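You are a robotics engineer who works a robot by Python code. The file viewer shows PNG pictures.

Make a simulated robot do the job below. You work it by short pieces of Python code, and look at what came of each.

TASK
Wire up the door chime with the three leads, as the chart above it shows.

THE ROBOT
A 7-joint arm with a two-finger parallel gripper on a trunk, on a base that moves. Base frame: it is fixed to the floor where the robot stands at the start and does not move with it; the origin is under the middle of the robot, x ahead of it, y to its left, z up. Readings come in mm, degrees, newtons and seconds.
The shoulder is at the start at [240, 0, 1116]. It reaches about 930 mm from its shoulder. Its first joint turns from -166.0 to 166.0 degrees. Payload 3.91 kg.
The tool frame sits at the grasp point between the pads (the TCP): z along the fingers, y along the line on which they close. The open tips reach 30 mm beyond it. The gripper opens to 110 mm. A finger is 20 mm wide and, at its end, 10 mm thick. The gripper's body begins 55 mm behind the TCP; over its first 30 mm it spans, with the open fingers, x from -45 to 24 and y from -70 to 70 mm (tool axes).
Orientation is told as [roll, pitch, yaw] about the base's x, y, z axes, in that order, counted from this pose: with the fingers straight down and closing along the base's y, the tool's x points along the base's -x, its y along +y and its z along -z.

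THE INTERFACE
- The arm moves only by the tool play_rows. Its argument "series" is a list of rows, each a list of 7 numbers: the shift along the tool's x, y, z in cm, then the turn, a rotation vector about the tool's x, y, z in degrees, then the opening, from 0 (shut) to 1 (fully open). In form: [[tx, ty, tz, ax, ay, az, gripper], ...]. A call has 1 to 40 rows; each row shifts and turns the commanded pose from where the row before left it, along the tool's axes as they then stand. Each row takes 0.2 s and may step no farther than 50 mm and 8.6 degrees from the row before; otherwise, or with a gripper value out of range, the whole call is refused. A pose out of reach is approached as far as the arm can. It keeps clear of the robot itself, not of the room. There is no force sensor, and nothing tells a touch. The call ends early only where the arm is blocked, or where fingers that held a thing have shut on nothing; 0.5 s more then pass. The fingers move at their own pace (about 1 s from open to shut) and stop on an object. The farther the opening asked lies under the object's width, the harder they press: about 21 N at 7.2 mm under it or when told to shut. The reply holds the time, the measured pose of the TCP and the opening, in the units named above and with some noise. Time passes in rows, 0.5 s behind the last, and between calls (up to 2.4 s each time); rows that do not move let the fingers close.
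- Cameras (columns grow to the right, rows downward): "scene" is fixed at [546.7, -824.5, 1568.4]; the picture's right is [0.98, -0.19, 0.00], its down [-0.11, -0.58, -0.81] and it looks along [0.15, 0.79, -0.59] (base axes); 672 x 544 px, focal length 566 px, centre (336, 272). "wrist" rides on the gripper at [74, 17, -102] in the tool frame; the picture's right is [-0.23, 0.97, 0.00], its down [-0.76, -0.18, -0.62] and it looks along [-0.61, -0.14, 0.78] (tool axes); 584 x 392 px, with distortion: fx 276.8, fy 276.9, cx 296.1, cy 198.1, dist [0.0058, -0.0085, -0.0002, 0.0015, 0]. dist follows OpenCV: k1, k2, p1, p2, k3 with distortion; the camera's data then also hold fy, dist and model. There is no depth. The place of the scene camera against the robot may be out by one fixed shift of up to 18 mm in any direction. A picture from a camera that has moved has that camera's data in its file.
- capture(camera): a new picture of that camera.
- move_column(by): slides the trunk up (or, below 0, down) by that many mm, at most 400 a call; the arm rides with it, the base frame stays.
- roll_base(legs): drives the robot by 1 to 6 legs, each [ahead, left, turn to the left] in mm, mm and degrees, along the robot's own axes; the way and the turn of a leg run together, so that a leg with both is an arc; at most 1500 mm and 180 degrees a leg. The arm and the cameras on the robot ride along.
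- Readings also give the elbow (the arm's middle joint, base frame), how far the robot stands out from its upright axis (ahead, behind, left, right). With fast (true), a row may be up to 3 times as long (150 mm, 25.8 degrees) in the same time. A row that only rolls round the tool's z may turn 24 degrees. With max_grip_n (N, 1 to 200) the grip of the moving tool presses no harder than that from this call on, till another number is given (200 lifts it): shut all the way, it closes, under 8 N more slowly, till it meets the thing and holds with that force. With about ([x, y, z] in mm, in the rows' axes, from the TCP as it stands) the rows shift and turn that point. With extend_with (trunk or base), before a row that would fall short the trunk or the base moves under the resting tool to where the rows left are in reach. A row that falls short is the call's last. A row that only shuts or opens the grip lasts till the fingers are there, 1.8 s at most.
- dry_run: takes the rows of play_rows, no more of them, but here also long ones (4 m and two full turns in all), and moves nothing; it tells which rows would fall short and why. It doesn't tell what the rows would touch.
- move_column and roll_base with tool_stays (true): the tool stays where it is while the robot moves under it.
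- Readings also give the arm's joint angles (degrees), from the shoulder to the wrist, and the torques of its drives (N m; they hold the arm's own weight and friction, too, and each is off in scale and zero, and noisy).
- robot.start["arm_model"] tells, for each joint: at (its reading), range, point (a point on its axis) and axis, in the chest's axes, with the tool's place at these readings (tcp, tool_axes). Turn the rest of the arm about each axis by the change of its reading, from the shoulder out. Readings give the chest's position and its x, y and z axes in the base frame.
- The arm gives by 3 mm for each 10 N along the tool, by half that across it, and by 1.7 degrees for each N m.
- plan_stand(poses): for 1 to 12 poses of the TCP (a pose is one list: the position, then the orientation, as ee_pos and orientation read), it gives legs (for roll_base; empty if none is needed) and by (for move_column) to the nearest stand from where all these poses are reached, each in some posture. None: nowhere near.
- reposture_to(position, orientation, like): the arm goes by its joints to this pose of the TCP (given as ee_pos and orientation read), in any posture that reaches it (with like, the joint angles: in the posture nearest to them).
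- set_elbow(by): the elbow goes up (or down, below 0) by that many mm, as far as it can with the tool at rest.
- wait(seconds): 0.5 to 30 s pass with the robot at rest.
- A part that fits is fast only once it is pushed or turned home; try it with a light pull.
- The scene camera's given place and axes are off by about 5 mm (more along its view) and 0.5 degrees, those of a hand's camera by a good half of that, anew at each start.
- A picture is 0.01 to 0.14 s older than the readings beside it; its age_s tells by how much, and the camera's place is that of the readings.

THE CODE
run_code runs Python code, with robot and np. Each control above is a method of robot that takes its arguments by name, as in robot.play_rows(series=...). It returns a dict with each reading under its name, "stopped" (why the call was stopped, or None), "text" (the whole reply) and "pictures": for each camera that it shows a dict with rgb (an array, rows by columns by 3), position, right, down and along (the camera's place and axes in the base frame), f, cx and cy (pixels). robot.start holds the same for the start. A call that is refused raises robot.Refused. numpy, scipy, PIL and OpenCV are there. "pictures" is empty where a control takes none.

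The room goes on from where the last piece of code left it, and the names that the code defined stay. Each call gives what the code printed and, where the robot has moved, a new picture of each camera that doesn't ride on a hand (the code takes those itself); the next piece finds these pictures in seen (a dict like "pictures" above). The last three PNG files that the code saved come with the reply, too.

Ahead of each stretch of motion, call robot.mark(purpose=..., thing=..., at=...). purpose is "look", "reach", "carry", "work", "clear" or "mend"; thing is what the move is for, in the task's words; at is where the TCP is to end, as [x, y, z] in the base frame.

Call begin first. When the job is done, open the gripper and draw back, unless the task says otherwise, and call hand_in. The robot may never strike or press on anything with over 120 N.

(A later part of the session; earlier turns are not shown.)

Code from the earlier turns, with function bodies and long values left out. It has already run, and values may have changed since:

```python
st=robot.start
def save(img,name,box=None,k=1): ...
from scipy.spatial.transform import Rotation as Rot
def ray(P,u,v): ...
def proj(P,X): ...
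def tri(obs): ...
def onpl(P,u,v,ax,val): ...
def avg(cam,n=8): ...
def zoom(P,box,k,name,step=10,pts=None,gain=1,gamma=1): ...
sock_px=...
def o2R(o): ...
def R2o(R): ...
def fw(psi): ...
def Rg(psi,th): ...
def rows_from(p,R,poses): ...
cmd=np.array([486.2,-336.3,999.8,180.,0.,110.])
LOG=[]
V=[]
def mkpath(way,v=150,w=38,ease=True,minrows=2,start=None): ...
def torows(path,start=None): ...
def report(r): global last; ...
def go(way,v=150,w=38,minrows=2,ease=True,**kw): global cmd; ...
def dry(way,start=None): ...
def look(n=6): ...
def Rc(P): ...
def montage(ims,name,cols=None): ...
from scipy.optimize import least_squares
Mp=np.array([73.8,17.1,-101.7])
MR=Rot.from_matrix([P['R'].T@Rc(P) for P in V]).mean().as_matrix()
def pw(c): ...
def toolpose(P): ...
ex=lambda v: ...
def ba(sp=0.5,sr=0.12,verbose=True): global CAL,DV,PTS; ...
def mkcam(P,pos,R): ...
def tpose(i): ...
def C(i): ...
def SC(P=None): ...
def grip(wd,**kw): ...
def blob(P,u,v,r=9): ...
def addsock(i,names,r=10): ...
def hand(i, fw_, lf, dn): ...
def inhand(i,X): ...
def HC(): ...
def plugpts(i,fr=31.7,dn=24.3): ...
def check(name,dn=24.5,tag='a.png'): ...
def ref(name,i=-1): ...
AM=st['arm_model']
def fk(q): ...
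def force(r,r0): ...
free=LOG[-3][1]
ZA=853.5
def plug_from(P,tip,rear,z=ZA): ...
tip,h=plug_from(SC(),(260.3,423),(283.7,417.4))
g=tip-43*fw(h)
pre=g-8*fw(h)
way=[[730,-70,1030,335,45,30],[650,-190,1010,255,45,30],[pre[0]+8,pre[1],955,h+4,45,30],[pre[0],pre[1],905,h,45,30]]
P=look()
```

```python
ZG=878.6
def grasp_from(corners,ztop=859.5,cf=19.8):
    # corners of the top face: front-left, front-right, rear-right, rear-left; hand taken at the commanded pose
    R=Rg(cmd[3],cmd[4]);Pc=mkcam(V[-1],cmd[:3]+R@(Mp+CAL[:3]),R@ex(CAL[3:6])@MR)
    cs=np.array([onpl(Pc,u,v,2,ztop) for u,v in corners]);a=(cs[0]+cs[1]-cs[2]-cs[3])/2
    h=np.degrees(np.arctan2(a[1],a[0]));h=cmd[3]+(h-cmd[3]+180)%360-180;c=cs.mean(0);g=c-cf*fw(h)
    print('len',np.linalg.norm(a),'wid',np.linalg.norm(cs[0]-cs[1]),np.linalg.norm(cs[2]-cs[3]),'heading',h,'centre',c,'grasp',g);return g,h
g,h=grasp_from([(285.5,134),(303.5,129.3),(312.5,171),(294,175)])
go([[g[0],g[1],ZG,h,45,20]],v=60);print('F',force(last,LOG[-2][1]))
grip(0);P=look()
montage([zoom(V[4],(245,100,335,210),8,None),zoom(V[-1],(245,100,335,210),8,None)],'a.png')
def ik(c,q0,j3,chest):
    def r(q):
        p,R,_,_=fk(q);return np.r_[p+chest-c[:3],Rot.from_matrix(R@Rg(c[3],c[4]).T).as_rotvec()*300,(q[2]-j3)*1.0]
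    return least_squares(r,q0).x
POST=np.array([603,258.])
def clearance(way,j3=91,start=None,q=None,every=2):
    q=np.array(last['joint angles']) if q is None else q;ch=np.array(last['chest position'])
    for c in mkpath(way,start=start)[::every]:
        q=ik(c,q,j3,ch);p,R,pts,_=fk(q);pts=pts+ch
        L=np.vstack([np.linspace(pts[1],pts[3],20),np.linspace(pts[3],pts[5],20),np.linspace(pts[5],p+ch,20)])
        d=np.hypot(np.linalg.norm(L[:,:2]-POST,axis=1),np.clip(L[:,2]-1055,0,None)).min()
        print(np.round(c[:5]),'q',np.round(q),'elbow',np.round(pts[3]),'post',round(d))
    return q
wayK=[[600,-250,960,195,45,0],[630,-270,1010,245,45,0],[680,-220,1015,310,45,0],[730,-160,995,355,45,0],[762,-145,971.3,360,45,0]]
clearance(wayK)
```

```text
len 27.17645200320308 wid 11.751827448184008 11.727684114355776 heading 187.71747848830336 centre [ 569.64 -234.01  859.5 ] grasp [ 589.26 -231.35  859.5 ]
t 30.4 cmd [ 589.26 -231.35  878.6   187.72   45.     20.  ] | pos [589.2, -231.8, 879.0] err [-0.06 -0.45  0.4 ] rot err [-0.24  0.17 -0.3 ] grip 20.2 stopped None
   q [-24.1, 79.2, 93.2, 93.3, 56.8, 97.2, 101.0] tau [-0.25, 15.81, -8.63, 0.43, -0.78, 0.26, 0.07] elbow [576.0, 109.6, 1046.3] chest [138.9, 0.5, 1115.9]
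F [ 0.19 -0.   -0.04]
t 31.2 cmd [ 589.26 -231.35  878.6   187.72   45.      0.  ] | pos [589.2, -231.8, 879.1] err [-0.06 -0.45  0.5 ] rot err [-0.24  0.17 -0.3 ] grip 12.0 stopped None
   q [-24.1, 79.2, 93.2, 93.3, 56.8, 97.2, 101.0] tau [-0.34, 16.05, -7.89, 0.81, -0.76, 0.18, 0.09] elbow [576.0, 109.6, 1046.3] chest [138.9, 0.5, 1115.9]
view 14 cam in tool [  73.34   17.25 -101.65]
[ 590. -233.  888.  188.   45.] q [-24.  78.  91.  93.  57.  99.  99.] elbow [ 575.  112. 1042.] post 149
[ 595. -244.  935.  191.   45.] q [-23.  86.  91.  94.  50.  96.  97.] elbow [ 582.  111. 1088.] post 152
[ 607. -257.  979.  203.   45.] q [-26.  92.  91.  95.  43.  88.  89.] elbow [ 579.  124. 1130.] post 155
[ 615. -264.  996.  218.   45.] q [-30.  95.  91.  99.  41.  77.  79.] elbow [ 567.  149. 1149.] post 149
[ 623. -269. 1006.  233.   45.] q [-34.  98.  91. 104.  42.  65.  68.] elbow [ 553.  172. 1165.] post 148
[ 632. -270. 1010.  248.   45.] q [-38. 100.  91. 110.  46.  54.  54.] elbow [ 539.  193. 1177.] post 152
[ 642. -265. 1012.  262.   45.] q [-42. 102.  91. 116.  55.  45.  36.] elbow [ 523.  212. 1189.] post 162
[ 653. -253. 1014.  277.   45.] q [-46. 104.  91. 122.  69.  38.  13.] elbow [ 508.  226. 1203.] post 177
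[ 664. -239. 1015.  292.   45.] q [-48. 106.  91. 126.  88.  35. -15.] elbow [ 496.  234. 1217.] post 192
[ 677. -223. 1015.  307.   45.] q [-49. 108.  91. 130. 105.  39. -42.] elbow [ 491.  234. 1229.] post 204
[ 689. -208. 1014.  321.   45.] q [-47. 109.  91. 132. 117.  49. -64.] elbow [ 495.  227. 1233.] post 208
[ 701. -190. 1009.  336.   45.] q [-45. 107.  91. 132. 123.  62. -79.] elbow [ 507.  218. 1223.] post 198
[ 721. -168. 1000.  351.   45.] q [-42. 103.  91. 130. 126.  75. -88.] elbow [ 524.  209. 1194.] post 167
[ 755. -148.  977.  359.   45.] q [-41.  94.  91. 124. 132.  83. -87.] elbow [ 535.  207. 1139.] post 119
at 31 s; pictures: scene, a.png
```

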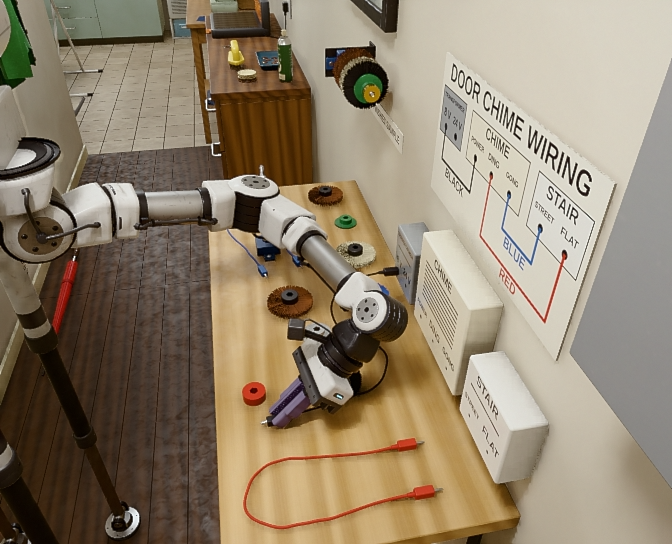

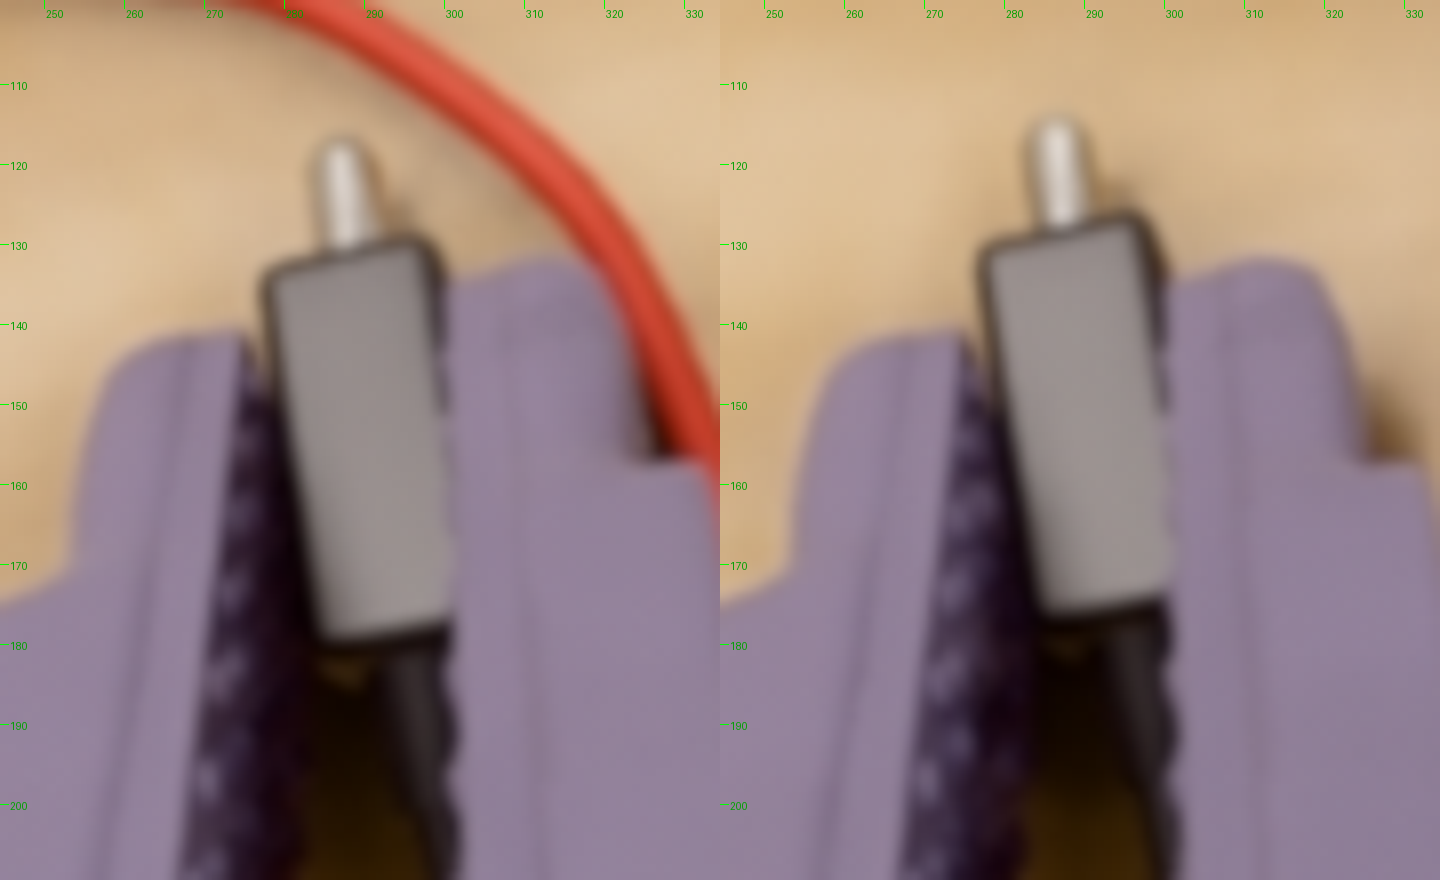

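```python
robot.mark(purpose='carry',thing='black lead, second plug to the POWER socket',at=[781,-144,972])
way=wayK[:3]+[[728,-160,1000,360,45,0]]
go(way)
P=look();save(P['rgb'],'a.png',None,2)
for n in ('DING','GONG','STREET','FLAT'): PTS[n]=onpl(SC(),*sock_px[n],2,946.3);print(n,PTS[n])
addsock(-1,['V24','POWER','DING','GONG']);ba()
```

```text
t 37.1 cmd [ 728. -160. 1000.  360.   45.    0.] | pos [726.2, -161.9, 999.7] err [-1.8 -1.9 -0.3] rot err [ 0.28 -0.   -0.22] grip 12.0 stopped None
   q [-38.9, 106.0, 92.7, 127.9, 124.8, 80.0, -96.3] tau [-0.61, 13.52, -7.61, -2.33, 0.87, 0.09, 0.1] elbow [530.0, 188.7, 1213.7] chest [140.3, -1.0, 1116.1]
view 15 cam in tool [  74.07   16.56 -101.69]
DING [ 828.27 -205.86  946.3 ]
GONG [ 828.32 -267.06  946.3 ]
STREET [ 828.06 -357.1   946.3 ]
FLAT [ 827.75 -417.15  946.3 ]
V24 [148.88  88.32] (148.98, 90.59)
POWER [258.84  59.02] (258.35, 61.51)
DING [345.55  35.82] (344.46, 38.77)
GONG [442.23   9.92] (439.24, 13.8)
chi2 51.6 dof 58 mount [-3.39  1.65  0.45 -0.16  0.22  0.04] +- [0.59 0.51 0.56 0.19 0.23 0.12] scene [-0.91  5.31 -8.34  0.09 -0.15 -0.54] fing [-0.69 -0.11]
   wheel [ 542.   -177.35  863.22] +- [0.6  0.87 0.96]
   k2top [ 564.57 -327.29  859.24] +- [0.47 0.36 1.02]
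   k2tip [ 542.18 -325.13  856.18] +- [0.52 0.37 0.94]
   k1top [ 571.44 -247.17  858.28] +- [0.64 0.96 2.14]
   corner [ 477.82 -454.17  847.03] +- [0.69 0.87 0.96]
   V8 [828.89 -13.46 945.7 ] +- [1.21 0.66 1.84]
   V24 [828.08 -59.91 946.51] +- [0.81 0.45 1.16]
   POWER [ 827.8  -145.12  946.31] +- [0.7  0.55 0.99]
   bluehub [783.88  33.65 873.96] +- [1.21 1.62 3.05]
   whitehub [793.52 180.61 877.14] +- [3.04 8.52 8.02]
   DING [ 827.73 -205.19  945.7 ] +- [0.96 0.68 1.32]
   GONG [ 827.95 -265.84  944.98] +- [0.9  0.84 1.17]
at 37 s; pictures: scene, a.png
```

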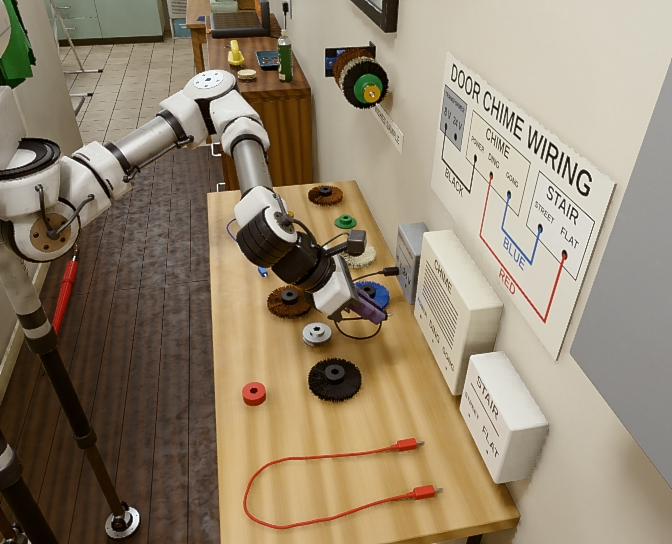

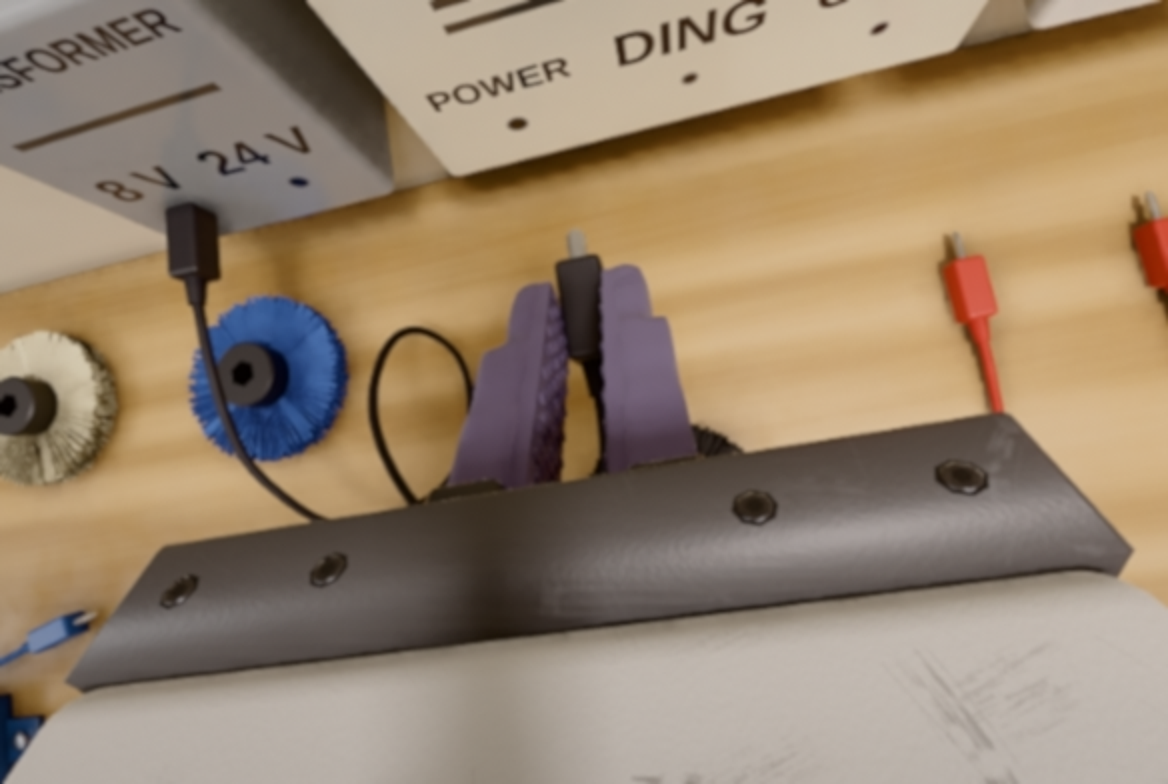

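```python
go([[762,-144.5,974,360,45,0],[778,-143.6,971.9,360,45,0]],v=90)
P=check('POWER')
def align(name,tipuv,scn,dn=24.5,suv=None,r=8):
    # tipuv: pin tip in the wrist picture; scn: a point of the plug's axis in the scene picture
    b=blob(V[-1],*(suv or proj(C(-1),PTS[name])),r);s=onpl(HC(),*b,2,-dn);t=onpl(HC(),*tipuv,2,-dn);dy=s[1]-t[1]
    Xs=onpl(SC(),*sock_px[name],1,PTS[name][1]);Xp=onpl(SC(),*scn,1,PTS[name][1]-dy)
    print('socket px',b,'socket',s,'tip',t,'gap',s[0]-t[0],'dy',dy,'dz',Xs[2]-Xp[2])
ref('DING')
```

```text
t 38.7 cmd [ 778.  -143.6  971.9  360.    45.     0. ] | pos [776.8, -146.6, 973.5] err [-1.2 -3.   1.6] rot err [ 0.28 -0.   -0.32] grip 12.0 stopped None
   q [-39.2, 102.7, 97.0, 120.6, 128.8, 74.1, -91.3] tau [-0.19, 13.66, -8.54, -2.12, 0.97, 0.14, 0.01] elbow [531.7, 194.5, 1191.3] chest [140.4, -1.1, 1116.1]
view 16 cam in tool [  73.16   15.4  -101.74]
[-1.59 -1.42  1.18]
DING (391.65, 80.35) in hand [ 49.71 -58.47 -24.5 ] +cmd [ 827.71 -202.07  947.4 ]
at 39 s; pictures: scene, a.png
```

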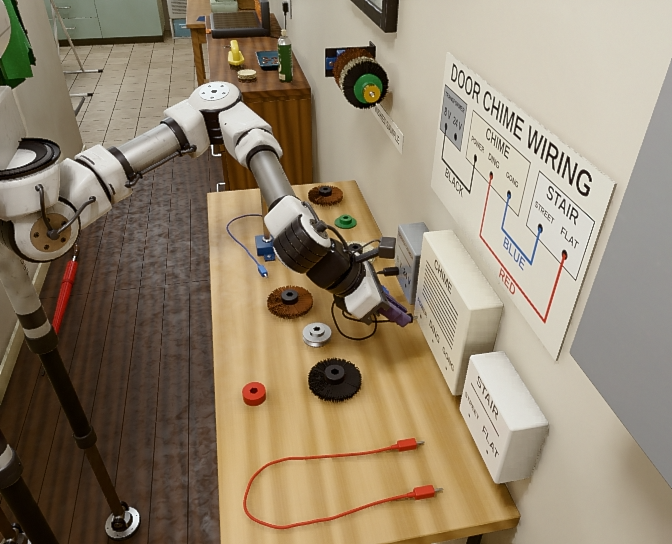

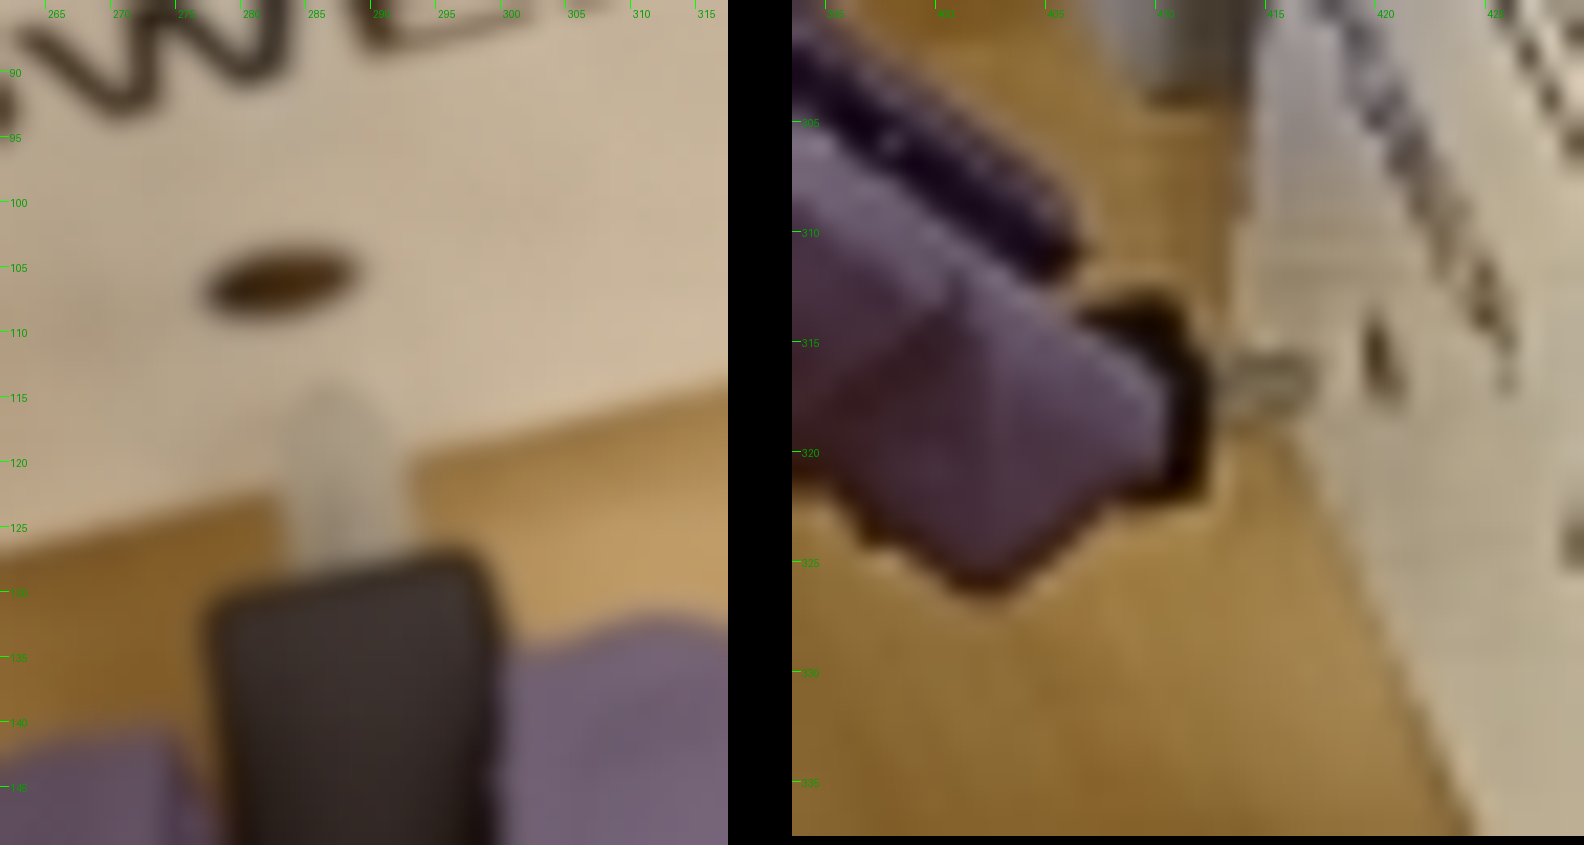

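```python
align('POWER',(286.6,113.3),(411.2,317.5),25.1);align('POWER',(286.6,113.3),(415,317.0),25.1)
free=last
robot.mark(purpose='work',thing='black plug into the POWER socket',at=[794,-142.3,971.9])
go([cmd+[3,1.3,0,0,0,0],cmd+[9.5,1.3,0,0,0,0]],v=14);print('F',force(last,free))
P=check('POWER');ref('DING')
```

```text
socket px (283.01, 106.38) socket [ 49.84   1.08 -25.1 ] tip [ 45.37  -0.28 -25.1 ] gap 4.465327992500107 dy 1.3571162332004896 dz -0.6225324792395668
socket px (283.01, 106.38) socket [ 49.84   1.08 -25.1 ] tip [ 45.37  -0.28 -25.1 ] gap 4.465327992500107 dy 1.3571162332004896 dz -0.5924985668825684
t 40.2 cmd [ 787.5 -142.3  971.9  360.    45.     0. ] | pos [785.1, -144.8, 973.1] err [-2.4 -2.5  1.2] rot err [ 0.21  0.1  -0.49] grip 12.0 stopped None
   q [-39.0, 102.4, 97.1, 118.9, 128.6, 73.1, -89.9] tau [-1.82, 14.65, -8.43, -4.05, 1.3, 0.2, 0.06] elbow [534.6, 197.3, 1191.9] chest [139.9, -1.1, 1116.2]
F [-4.07 -0.73  1.  ]
view 17 cam in tool [  74.14   16.21 -102.53]
[-2.6  -1.66  2.05]
DING (397.72, 95.37) in hand [ 40.84 -59.79 -24.5 ] +cmd [ 828.34 -202.09  947.4 ]
at 40 s; pictures: scene, a.png
```

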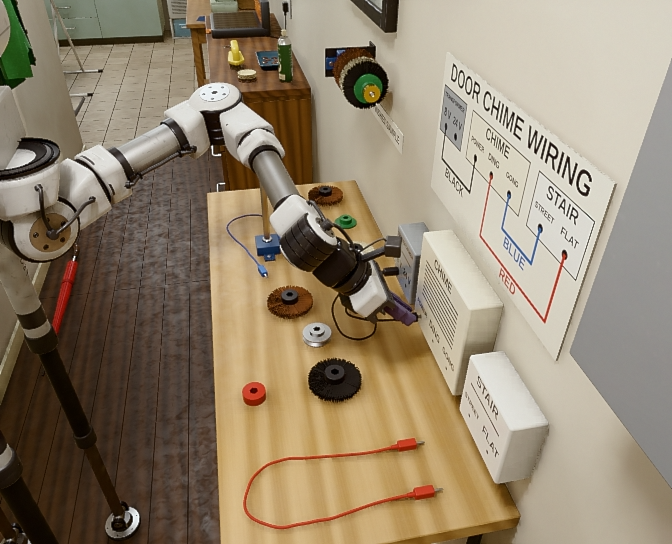

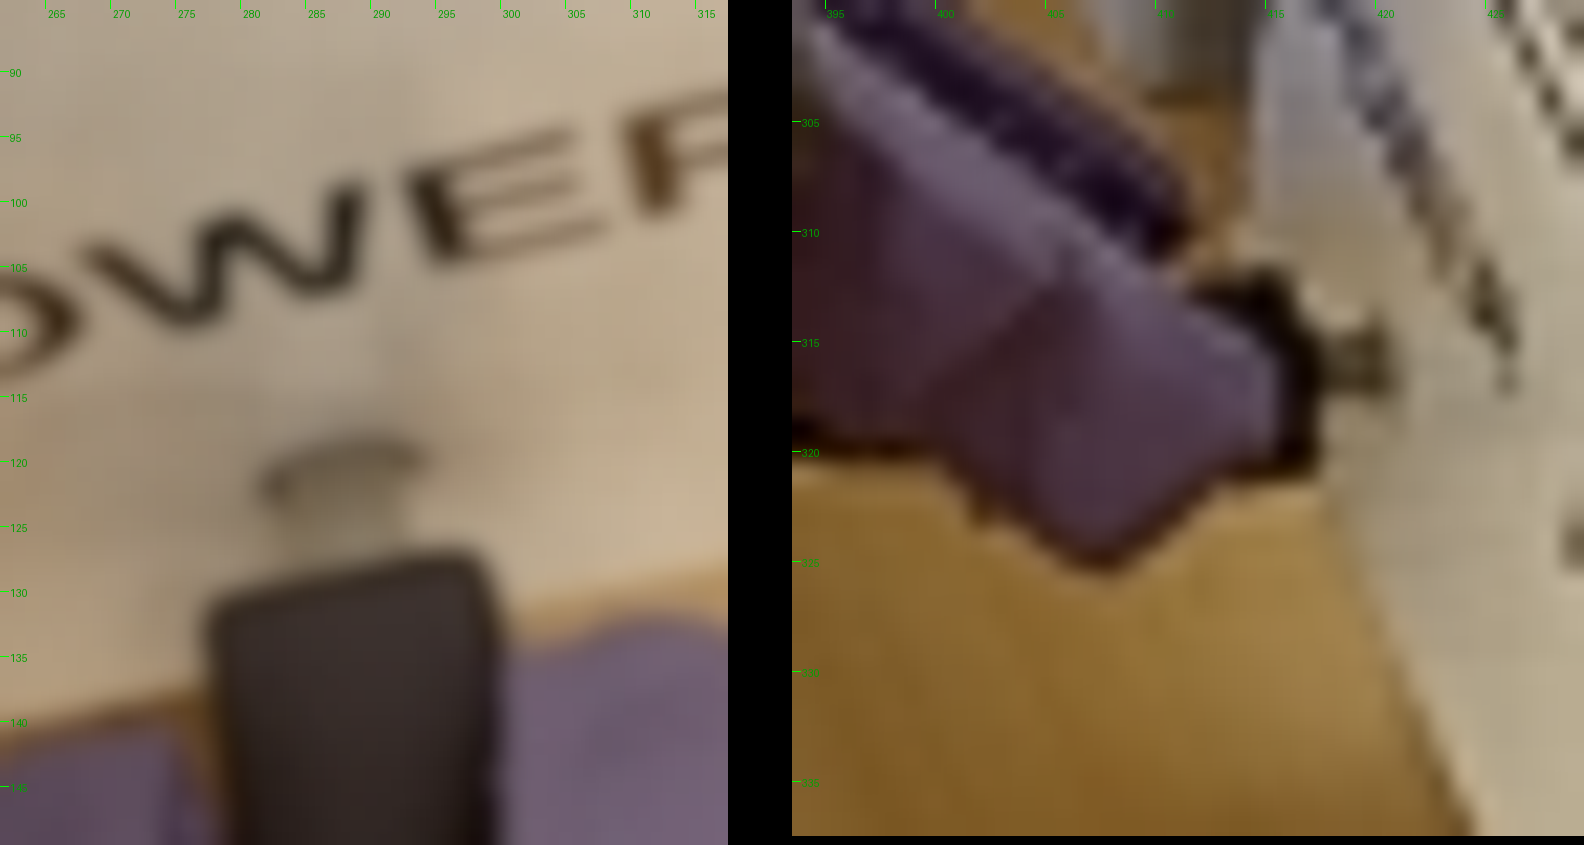

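```python
go([[798.2,cmd[1],971.6,360,45,0]],v=14);print('F',force(last,free));look();ref('DING')
go([[791.1,cmd[1],971.6,360,45,0]],v=15);print('F',force(last,free));P=check('POWER',tag='b.png');ref('DING')
montage([zoom(V[i],(268,100,312,150),12,None,5,gain=1.2) for i in (-2,-1)],'a.png')
```

```text
t 41.5 cmd [ 798.2 -142.3  971.6  360.    45.     0. ] | pos [791.1, -145.0, 973.6] err [-7.1 -2.7  2. ] rot err [ 0.21  0.4  -0.39] grip 11.9 stopped None
   q [-38.6, 102.7, 97.5, 117.4, 127.7, 72.1, -89.2] tau [-2.26, 15.78, -8.75, -7.41, 2.69, 0.09, 0.14] elbow [535.0, 193.5, 1191.7] chest [138.4, -0.4, 1116.6]
F [-13.16  -0.12   1.58]
view 18 cam in tool [  74.03   16.36 -100.25]
DING (399.8, 106.45) in hand [ 34.69 -59.59 -24.5 ] +cmd [ 832.89 -201.89  947.1 ]
t 42.6 cmd [ 791.1 -142.3  971.6  360.    45.     0. ] | pos [790.8, -145.0, 973.2] err [-0.3 -2.7  1.6] rot err [ 0.14 -0.1  -0.46] grip 11.9 stopped None
   q [-38.8, 102.6, 97.5, 118.0, 128.7, 72.3, -89.8] tau [-2.64, 13.86, -6.78, -1.48, 0.39, 0.74, 0.01] elbow [536.2, 192.0, 1187.5] chest [140.3, -0.4, 1116.0]
F [ 2.76 -3.09  0.84]
view 19 cam in tool [  73.34   15.86 -101.  ]
[-0.04 -1.58  0.78]
DING (399.74, 106.41) in hand [ 34.72 -59.57 -24.5 ] +cmd [ 825.82 -201.87  947.1 ]
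at 43 s; pictures: scene, b.png, a.png
```

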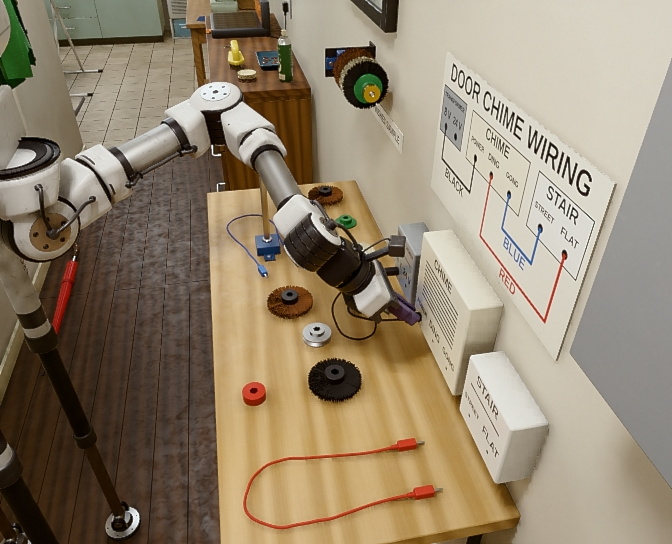

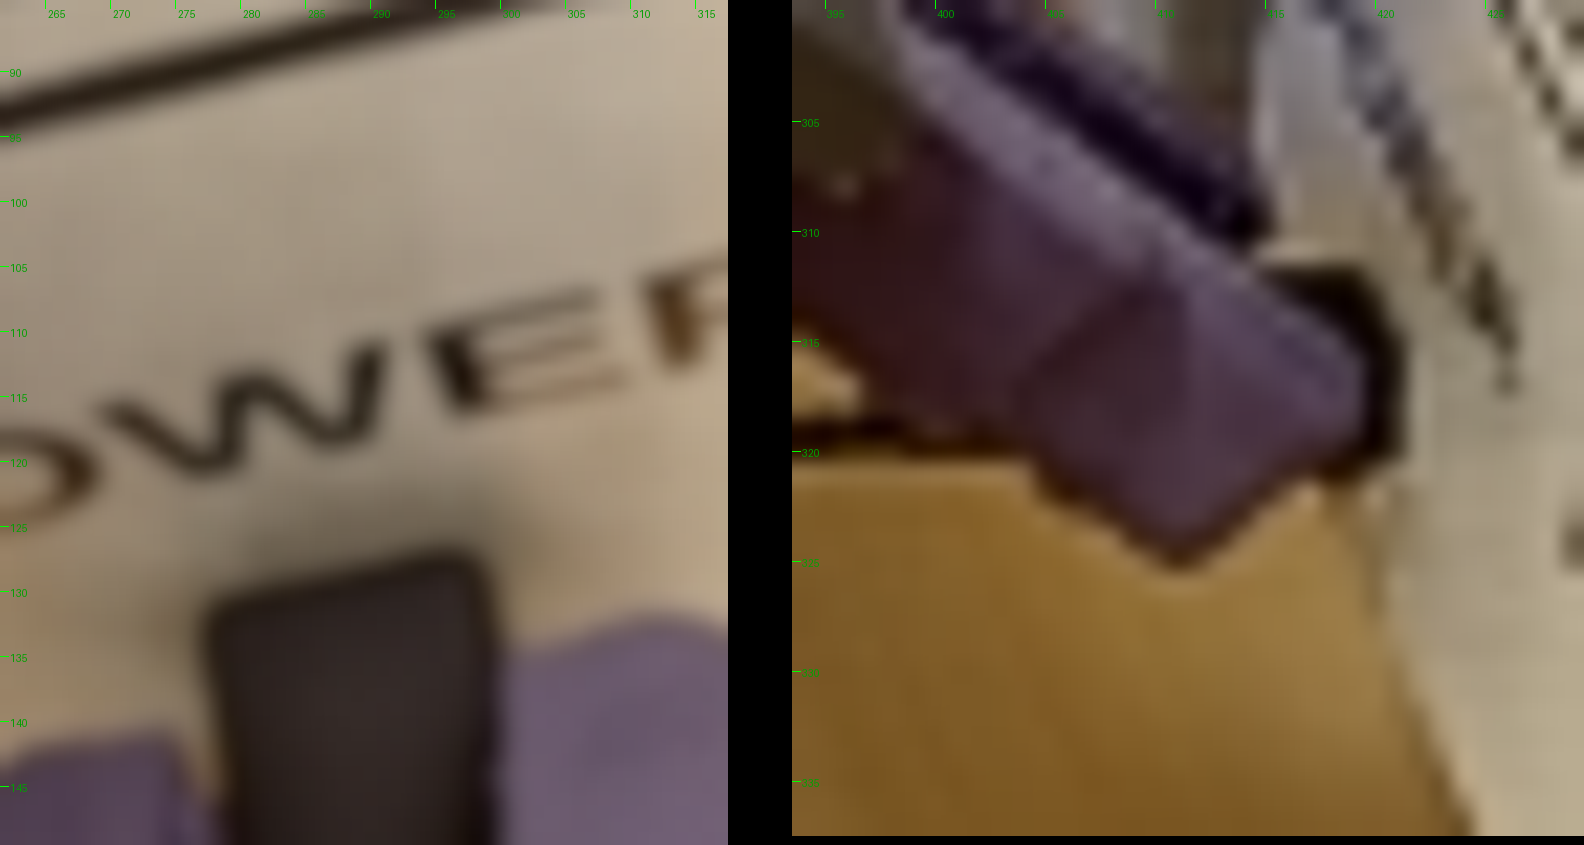

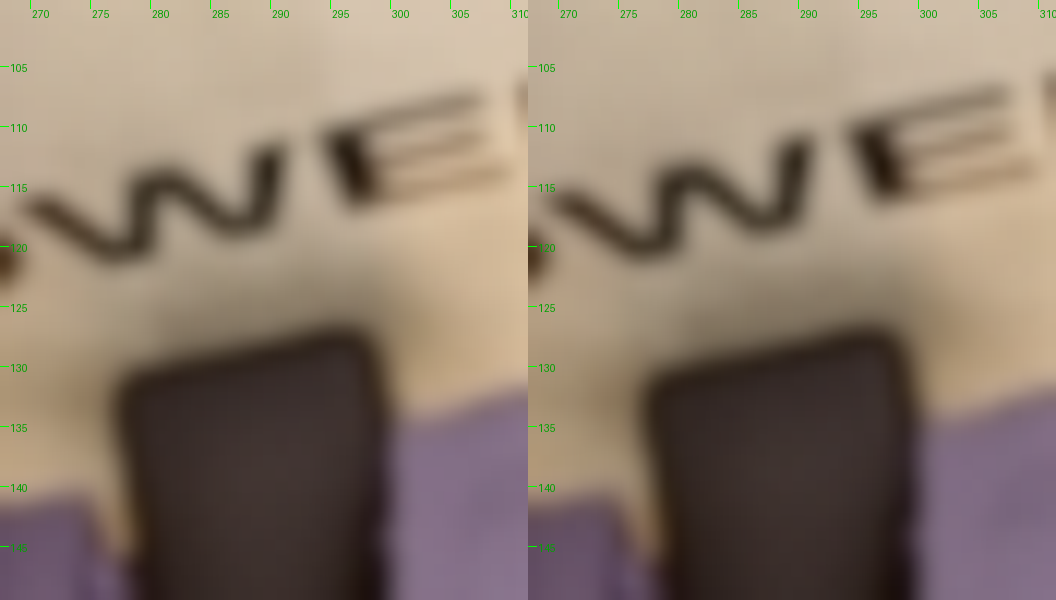

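```python
def plug2(P,tip,rear,z=ZA):
    a,b=onpl(P,*tip,2,z),onpl(P,*rear,2,z);d=a-b;h=np.degrees(np.arctan2(d[1],d[0]));h=360+h if h<150 else h
    print('tip',a,'rear',b,'len',np.linalg.norm(d),'heading',h);return b-6*fw(h),h
S4=avg('scene')
g,h=plug2(SC(),(424,441.7),(397.5,445.5));plug2(SC(),(443,488.6),(413.5,493.5))
plug2(C(15),(477,116.5),(488.5,159))
robot.mark(purpose='clear',thing='black plug in the POWER socket',at=[768,-150,1008])
grip(24)
go([[770,-146,1008,360,45,28]],ease=False)
robot.mark(purpose='reach',thing='red lead, first plug',at=[float(g[0]),float(g[1]),ZG])
go([[748,-220,1015,360,45,30],[730,-310,985,360,45,30]])
P=look();save(P['rgb'],'b.png',None,2)
for n in ('STREET','FLAT'): PTS[n]=onpl(SC(),*sock_px[n],2,946)
addsock(-1,['DING','GONG','STREET','FLAT'])
pre=g-6*fw(h)
go([[pre[0],pre[1],905,h,45,30]])
P=look();zoom(P,(220,90,380,230),7,'a.png',10);print(toolpose(P)[0]-cmd[:3])
ba()
```

```text
tip [ 784.09 -321.21  853.5 ] rear [ 743.13 -319.86  853.5 ] len 40.984769765784144 heading 358.1114525513662
tip [ 784.64 -401.25  853.5 ] rear [ 742.13 -400.3   853.5 ] len 42.52776698746535 heading 358.70842369116883
tip [ 783.44 -318.55  853.5 ] rear [ 742.97 -318.6   853.5 ] len 40.466523045736906 heading 360.07569824605525
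t 43.4 cmd [ 791.1 -142.3  971.6  360.    45.    24. ] | pos [791.9, -142.3, 972.2] err [ 0.8 -0.   0.6] rot err [ 0.07 -0.   -0.13] grip 24.0 stopped None
   q [-38.8, 102.5, 97.6, 118.1, 128.7, 72.5, -90.1] tau [-0.29, 14.91, -8.63, -2.24, 0.76, 0.2, 0.11] elbow [535.3, 193.2, 1187.9] chest [140.1, -0.1, 1116.0]
t 44.5 cmd [ 770. -146. 1008.  360.   45.   28.] | pos [767.9, -149.1, 1008.0] err [-2.1 -3.1  0. ] rot err [ 0.07 -0.   -0.13] grip 28.0 stopped None
   q [-39.9, 105.5, 92.7, 121.5, 123.9, 75.8, -90.3] tau [-0.4, 13.9, -8.13, -2.88, 0.84, 0.07, 0.07] elbow [532.2, 196.0, 1208.9] chest [140.2, -0.2, 1116.0]
t 46.5 cmd [ 730. -310.  985.  360.   45.   30.] | pos [729.5, -309.7, 985.4] err [-0.5  0.3  0.4] rot err [ 0.14 -0.   -0.06] grip 28.0 stopped None
   q [-13.0, 103.6, 97.2, 111.4, 124.5, 86.4, -102.5] tau [-0.3, 15.65, -8.74, -2.57, 0.88, 0.21, 0.07] elbow [589.7, 45.5, 1198.5] chest [138.9, 1.5, 1115.7]
view 20 cam in tool [  73.44   17.81 -101.84]
DING [130.57  83.99] (128.71, 83.28)
GONG [212.43  61.9 ] (210.05, 61.42)
STREET [350.23  23.93] (348.08, 24.46)
t 47.9 cmd [ 731.13 -319.47  905.    358.11   45.     30.  ] | pos [730.1, -320.6, 905.2] err [-1.03 -1.13  0.2 ] rot err [ 0.28 -0.01 -0.23] grip 28.0 stopped None
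   q [-10.3, 97.7, 105.5, 109.8, 133.0, 82.3, -106.2] tau [-1.1, 15.46, -7.55, -0.9, 0.89, 0.17, -0.04] elbow [599.2, 31.3, 1156.9] chest [138.9, 1.5, 1115.7]
view 21 cam in tool [  73.31   15.75 -102.03]
[-1.51  0.    0.07]
chi2 53.6 dof 63 mount [-3.29  1.61  0.5  -0.15  0.19 -0.01] +- [0.58 0.5  0.56 0.18 0.23 0.11] scene [-2.55  6.47 -7.84  0.03 -0.3  -0.53] fing [-0.67 -0.1 ]
   wheel [ 541.92 -177.38  863.37] +- [0.58 0.86 0.95]
   k2top [ 564.61 -327.23  859.46] +- [0.46 0.35 1.  ]
   k2tip [ 542.23 -325.09  856.37] +- [0.51 0.37 0.92]
   k1top [ 571.44 -247.23  858.62] +- [0.63 0.96 2.12]
   corner [ 477.99 -454.1   847.09] +- [0.67 0.86 0.96]
   V8 [828.39 -13.64 946.44] +- [1.11 0.63 1.72]
   V24 [827.77 -59.89 947.03] +- [0.73 0.45 1.07]
   POWER [ 827.59 -144.86  946.81] +- [0.63 0.51 0.89]
   bluehub [783.61  33.36 874.61] +- [1.18 1.58 2.96]
   whitehub [793.02 179.6  878.04] +- [2.97 8.27 7.8 ]
   DING [ 827.59 -204.81  946.36] +- [0.72 0.57 0.94]
   GONG [ 827.63 -265.09  945.94] +- [0.72 0.56 0.93]
   STREET [ 827.36 -355.61  945.71] +- [1.   0.62 1.27]
at 48 s; pictures: scene, b.png, a.png
```

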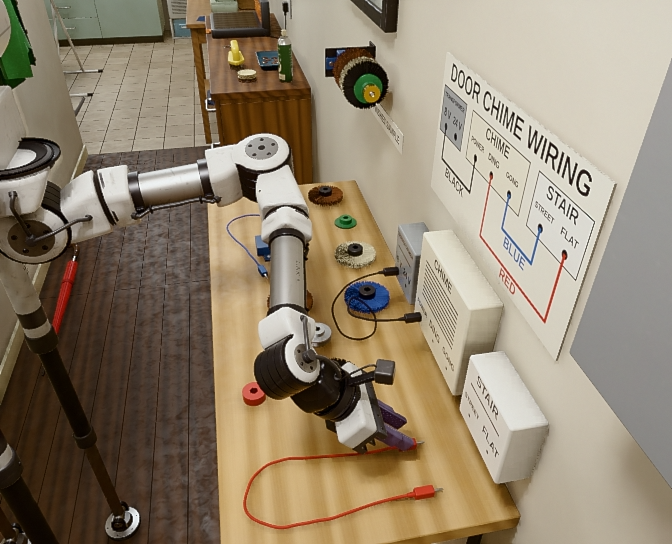

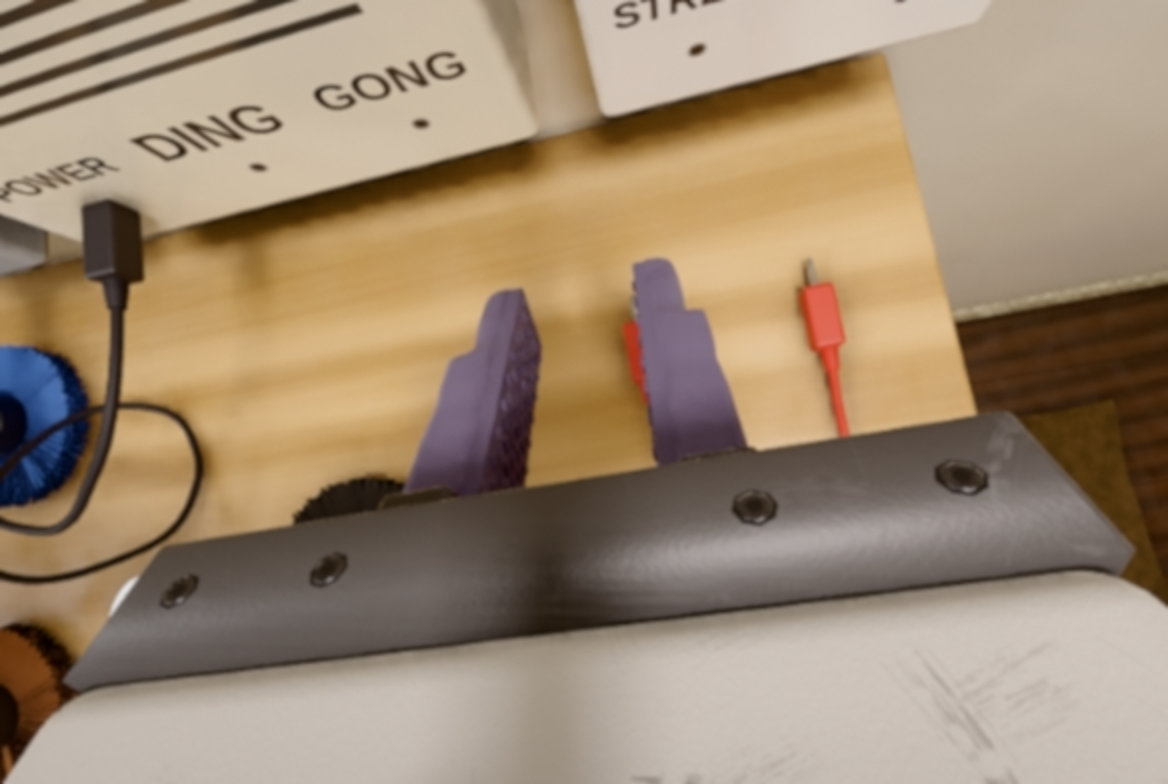

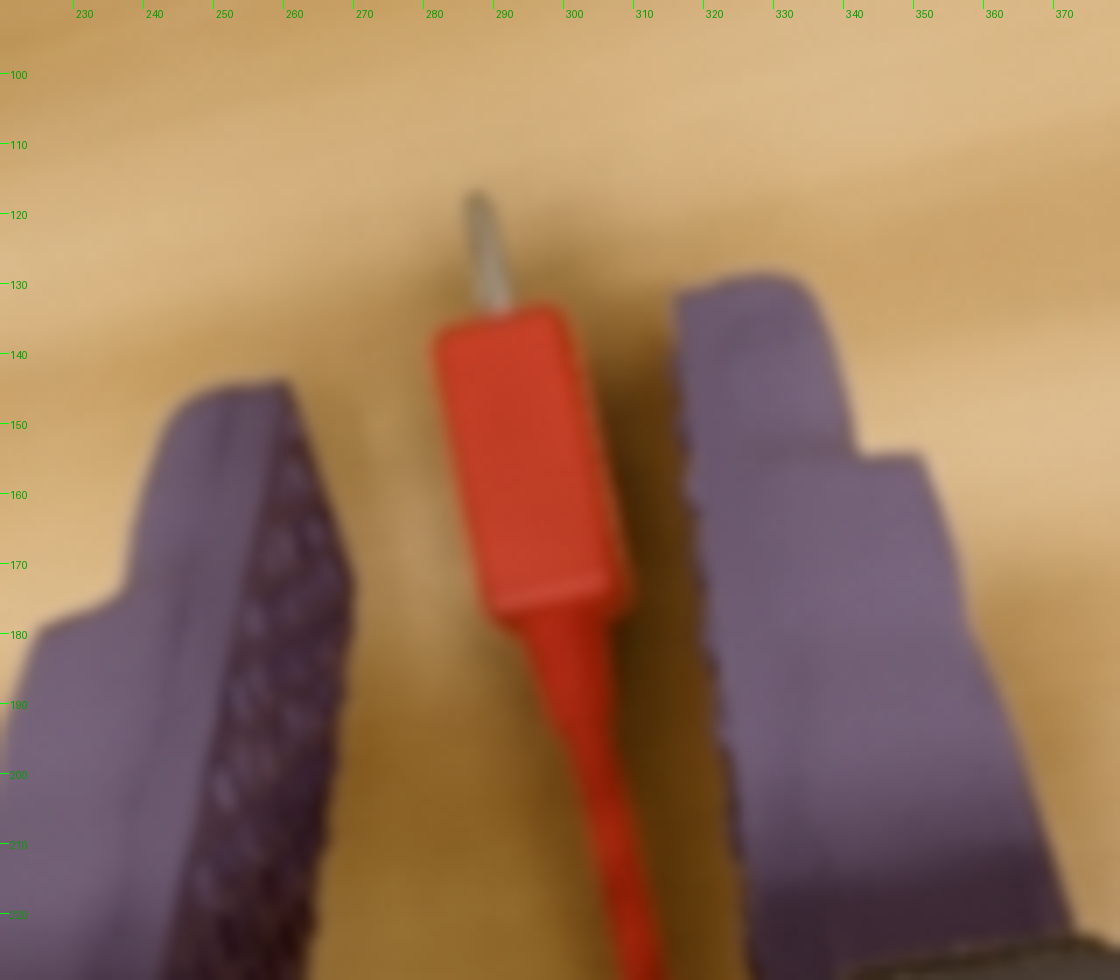

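```python
g,h=grasp_from([(281,136.7),(299.5,132.3),(308,174),(289.7,178)],cf=19.0)
go([[g[0],g[1],ZG,h,45,20]],v=60);print('F',force(last,LOG[-2][1]))
grip(0);P=look();iG=len(V)-1
assert 10<last['grip_width']<14
robot.mark(purpose='carry',thing='red lead, first plug to the DING socket',at=[774,-202,971.6])
go([[g[0]+2,g[1]+8,925,360,45,0],[748,-235,972,360,45,0],[760,-203,972.5,360,45,0],[774,-202.3,971.6,360,45,0]],v=120)
P=check('DING');ref('GONG')
montage([zoom(V[iG],(245,90,335,200),8,None),zoom(V[-1],(245,90,335,200),8,None)],'b.png')
```

```text
len 27.256331077869216 wid 12.068186747234902 11.64790658353649 heading 360.22190106388007 centre [ 758.04 -318.6   859.5 ] grasp [ 739.04 -318.67  859.5 ]
t 49.3 cmd [ 739.04 -318.67  878.6   360.22   45.     20.  ] | pos [737.3, -320.1, 878.2] err [-1.74 -1.43 -0.4 ] rot err [ 0.21 -0.   -0.31] grip 21.0 stopped None
   q [-8.9, 95.1, 107.7, 106.9, 135.2, 82.1, -107.8] tau [-1.07, 16.33, -8.63, -0.94, 0.84, 0.35, 0.02] elbow [600.4, 20.8, 1136.1] chest [138.9, 1.5, 1115.7]
F [ 1.25 -0.68 -1.98]
t 50.5 cmd [ 739.04 -318.67  878.6   360.22   45.      0.  ] | pos [737.4, -319.9, 878.2] err [-1.64 -1.23 -0.4 ] rot err [ 0.28 -0.   -0.24] grip 12.3 stopped None
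   q [-9.0, 95.1, 107.7, 106.9, 135.2, 82.1, -107.8] tau [-0.51, 16.55, -8.12, -0.76, 0.83, 0.37, 0.04] elbow [600.4, 20.8, 1136.1] chest [138.9, 1.5, 1115.7]
view 22 cam in tool [  73.96   17.39 -103.08]
t 53.0 cmd [ 774.  -202.3  971.6  360.    45.     0. ] | pos [772.8, -203.1, 972.8] err [-1.2 -0.8  1.2] rot err [ 0.28 -0.   -0.02] grip 12.2 stopped None
   q [-29.4, 104.3, 98.9, 116.6, 127.3, 76.6, -96.4] tau [0.06, 14.47, -9.09, -2.35, 0.82, 0.25, 0.02] elbow [561.5, 144.8, 1200.8] chest [138.9, 1.6, 1116.0]
view 23 cam in tool [  71.91   16.8  -102.3 ]
[-2.96 -0.7   0.26]
GONG (395.03, 72.43) in hand [ 53.65 -60.99 -24.5 ] +cmd [ 827.65 -263.29  947.1 ]
at 53 s; pictures: scene, a.png, b.png
```

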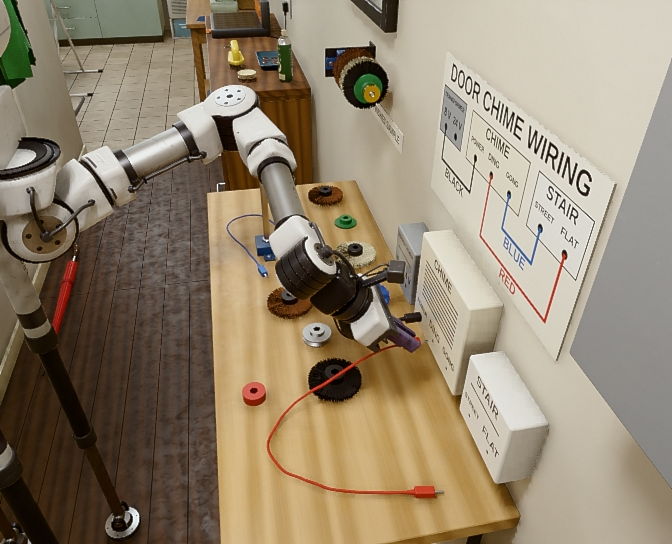

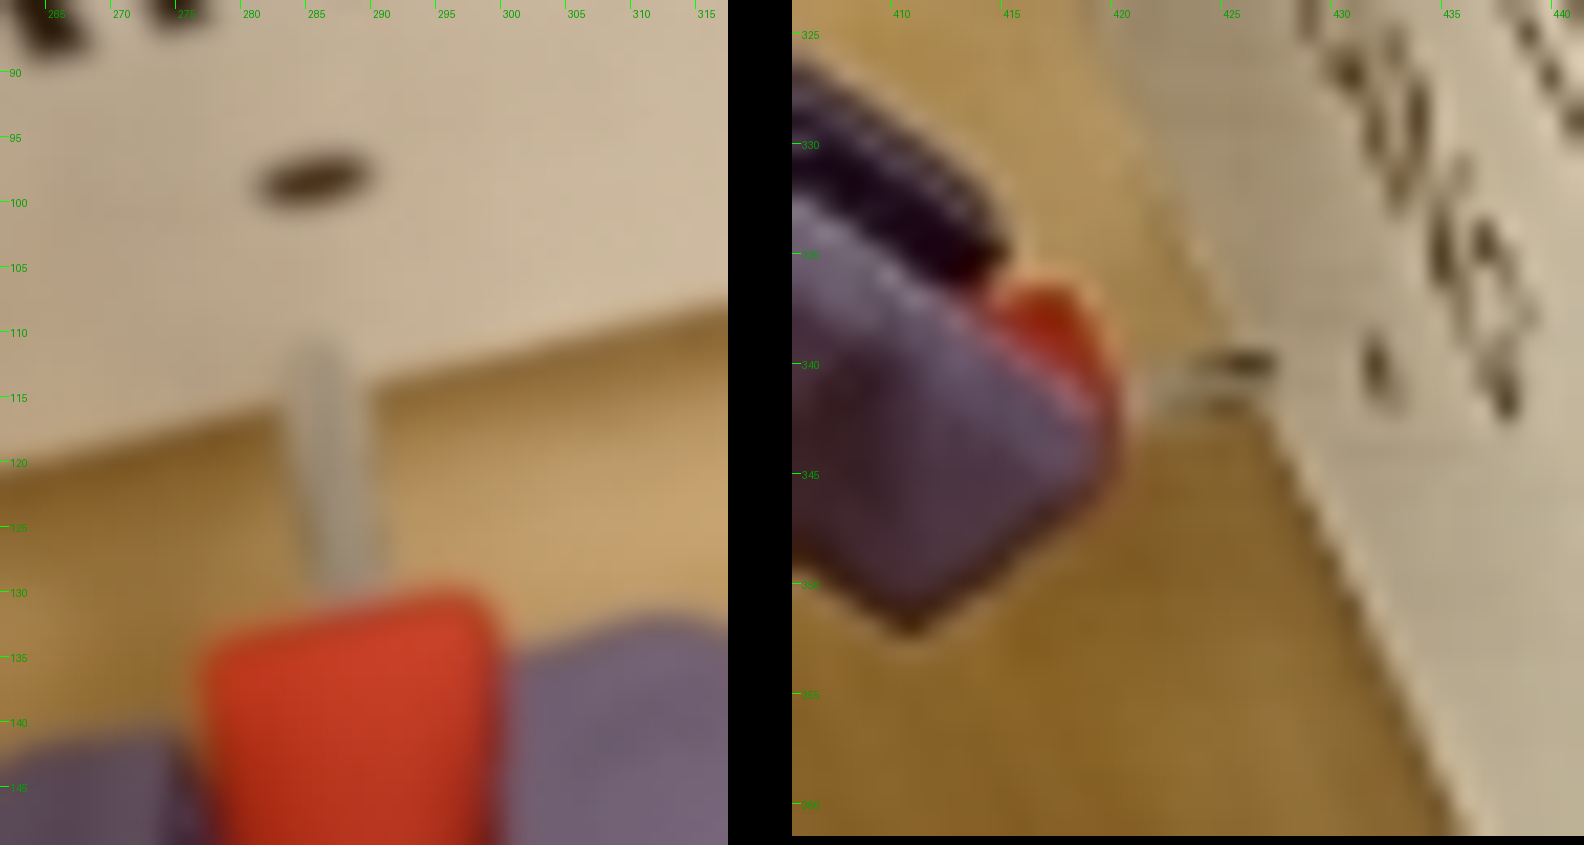

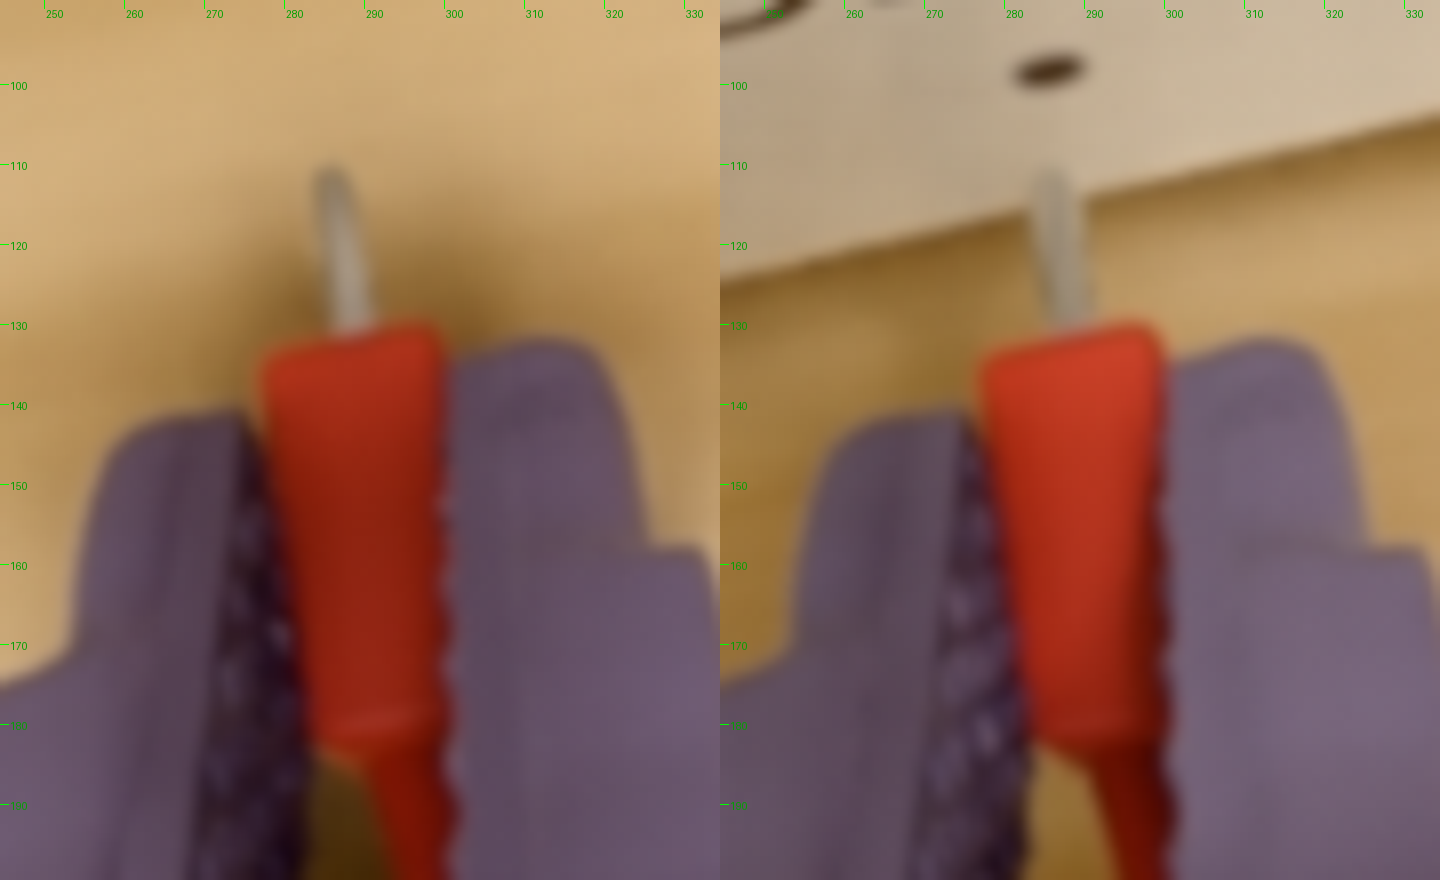

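```python
align('DING',(285.9,110),(425.3,341.0),25.1);align('DING',(285.9,110),(418.7,341.7),25.1)
print(blob(V[-1]['scene'],*sock_px['DING'],4))
```

```text
socket px (285.77, 98.44) socket [ 54.06  -1.2  -25.1 ] tip [ 47.37  -0.19 -25.1 ] gap 6.690370951900434 dy -1.0091520818207478 dz 0.14684970709276968
socket px (285.77, 98.44) socket [ 54.06  -1.2  -25.1 ] tip [ 47.37  -0.19 -25.1 ] gap 6.690370951900434 dy -1.0091520818207478 dz -0.3521141110526287
(432.17, 340.4)
at 53 s; pictures: none, as the robot has not moved
```

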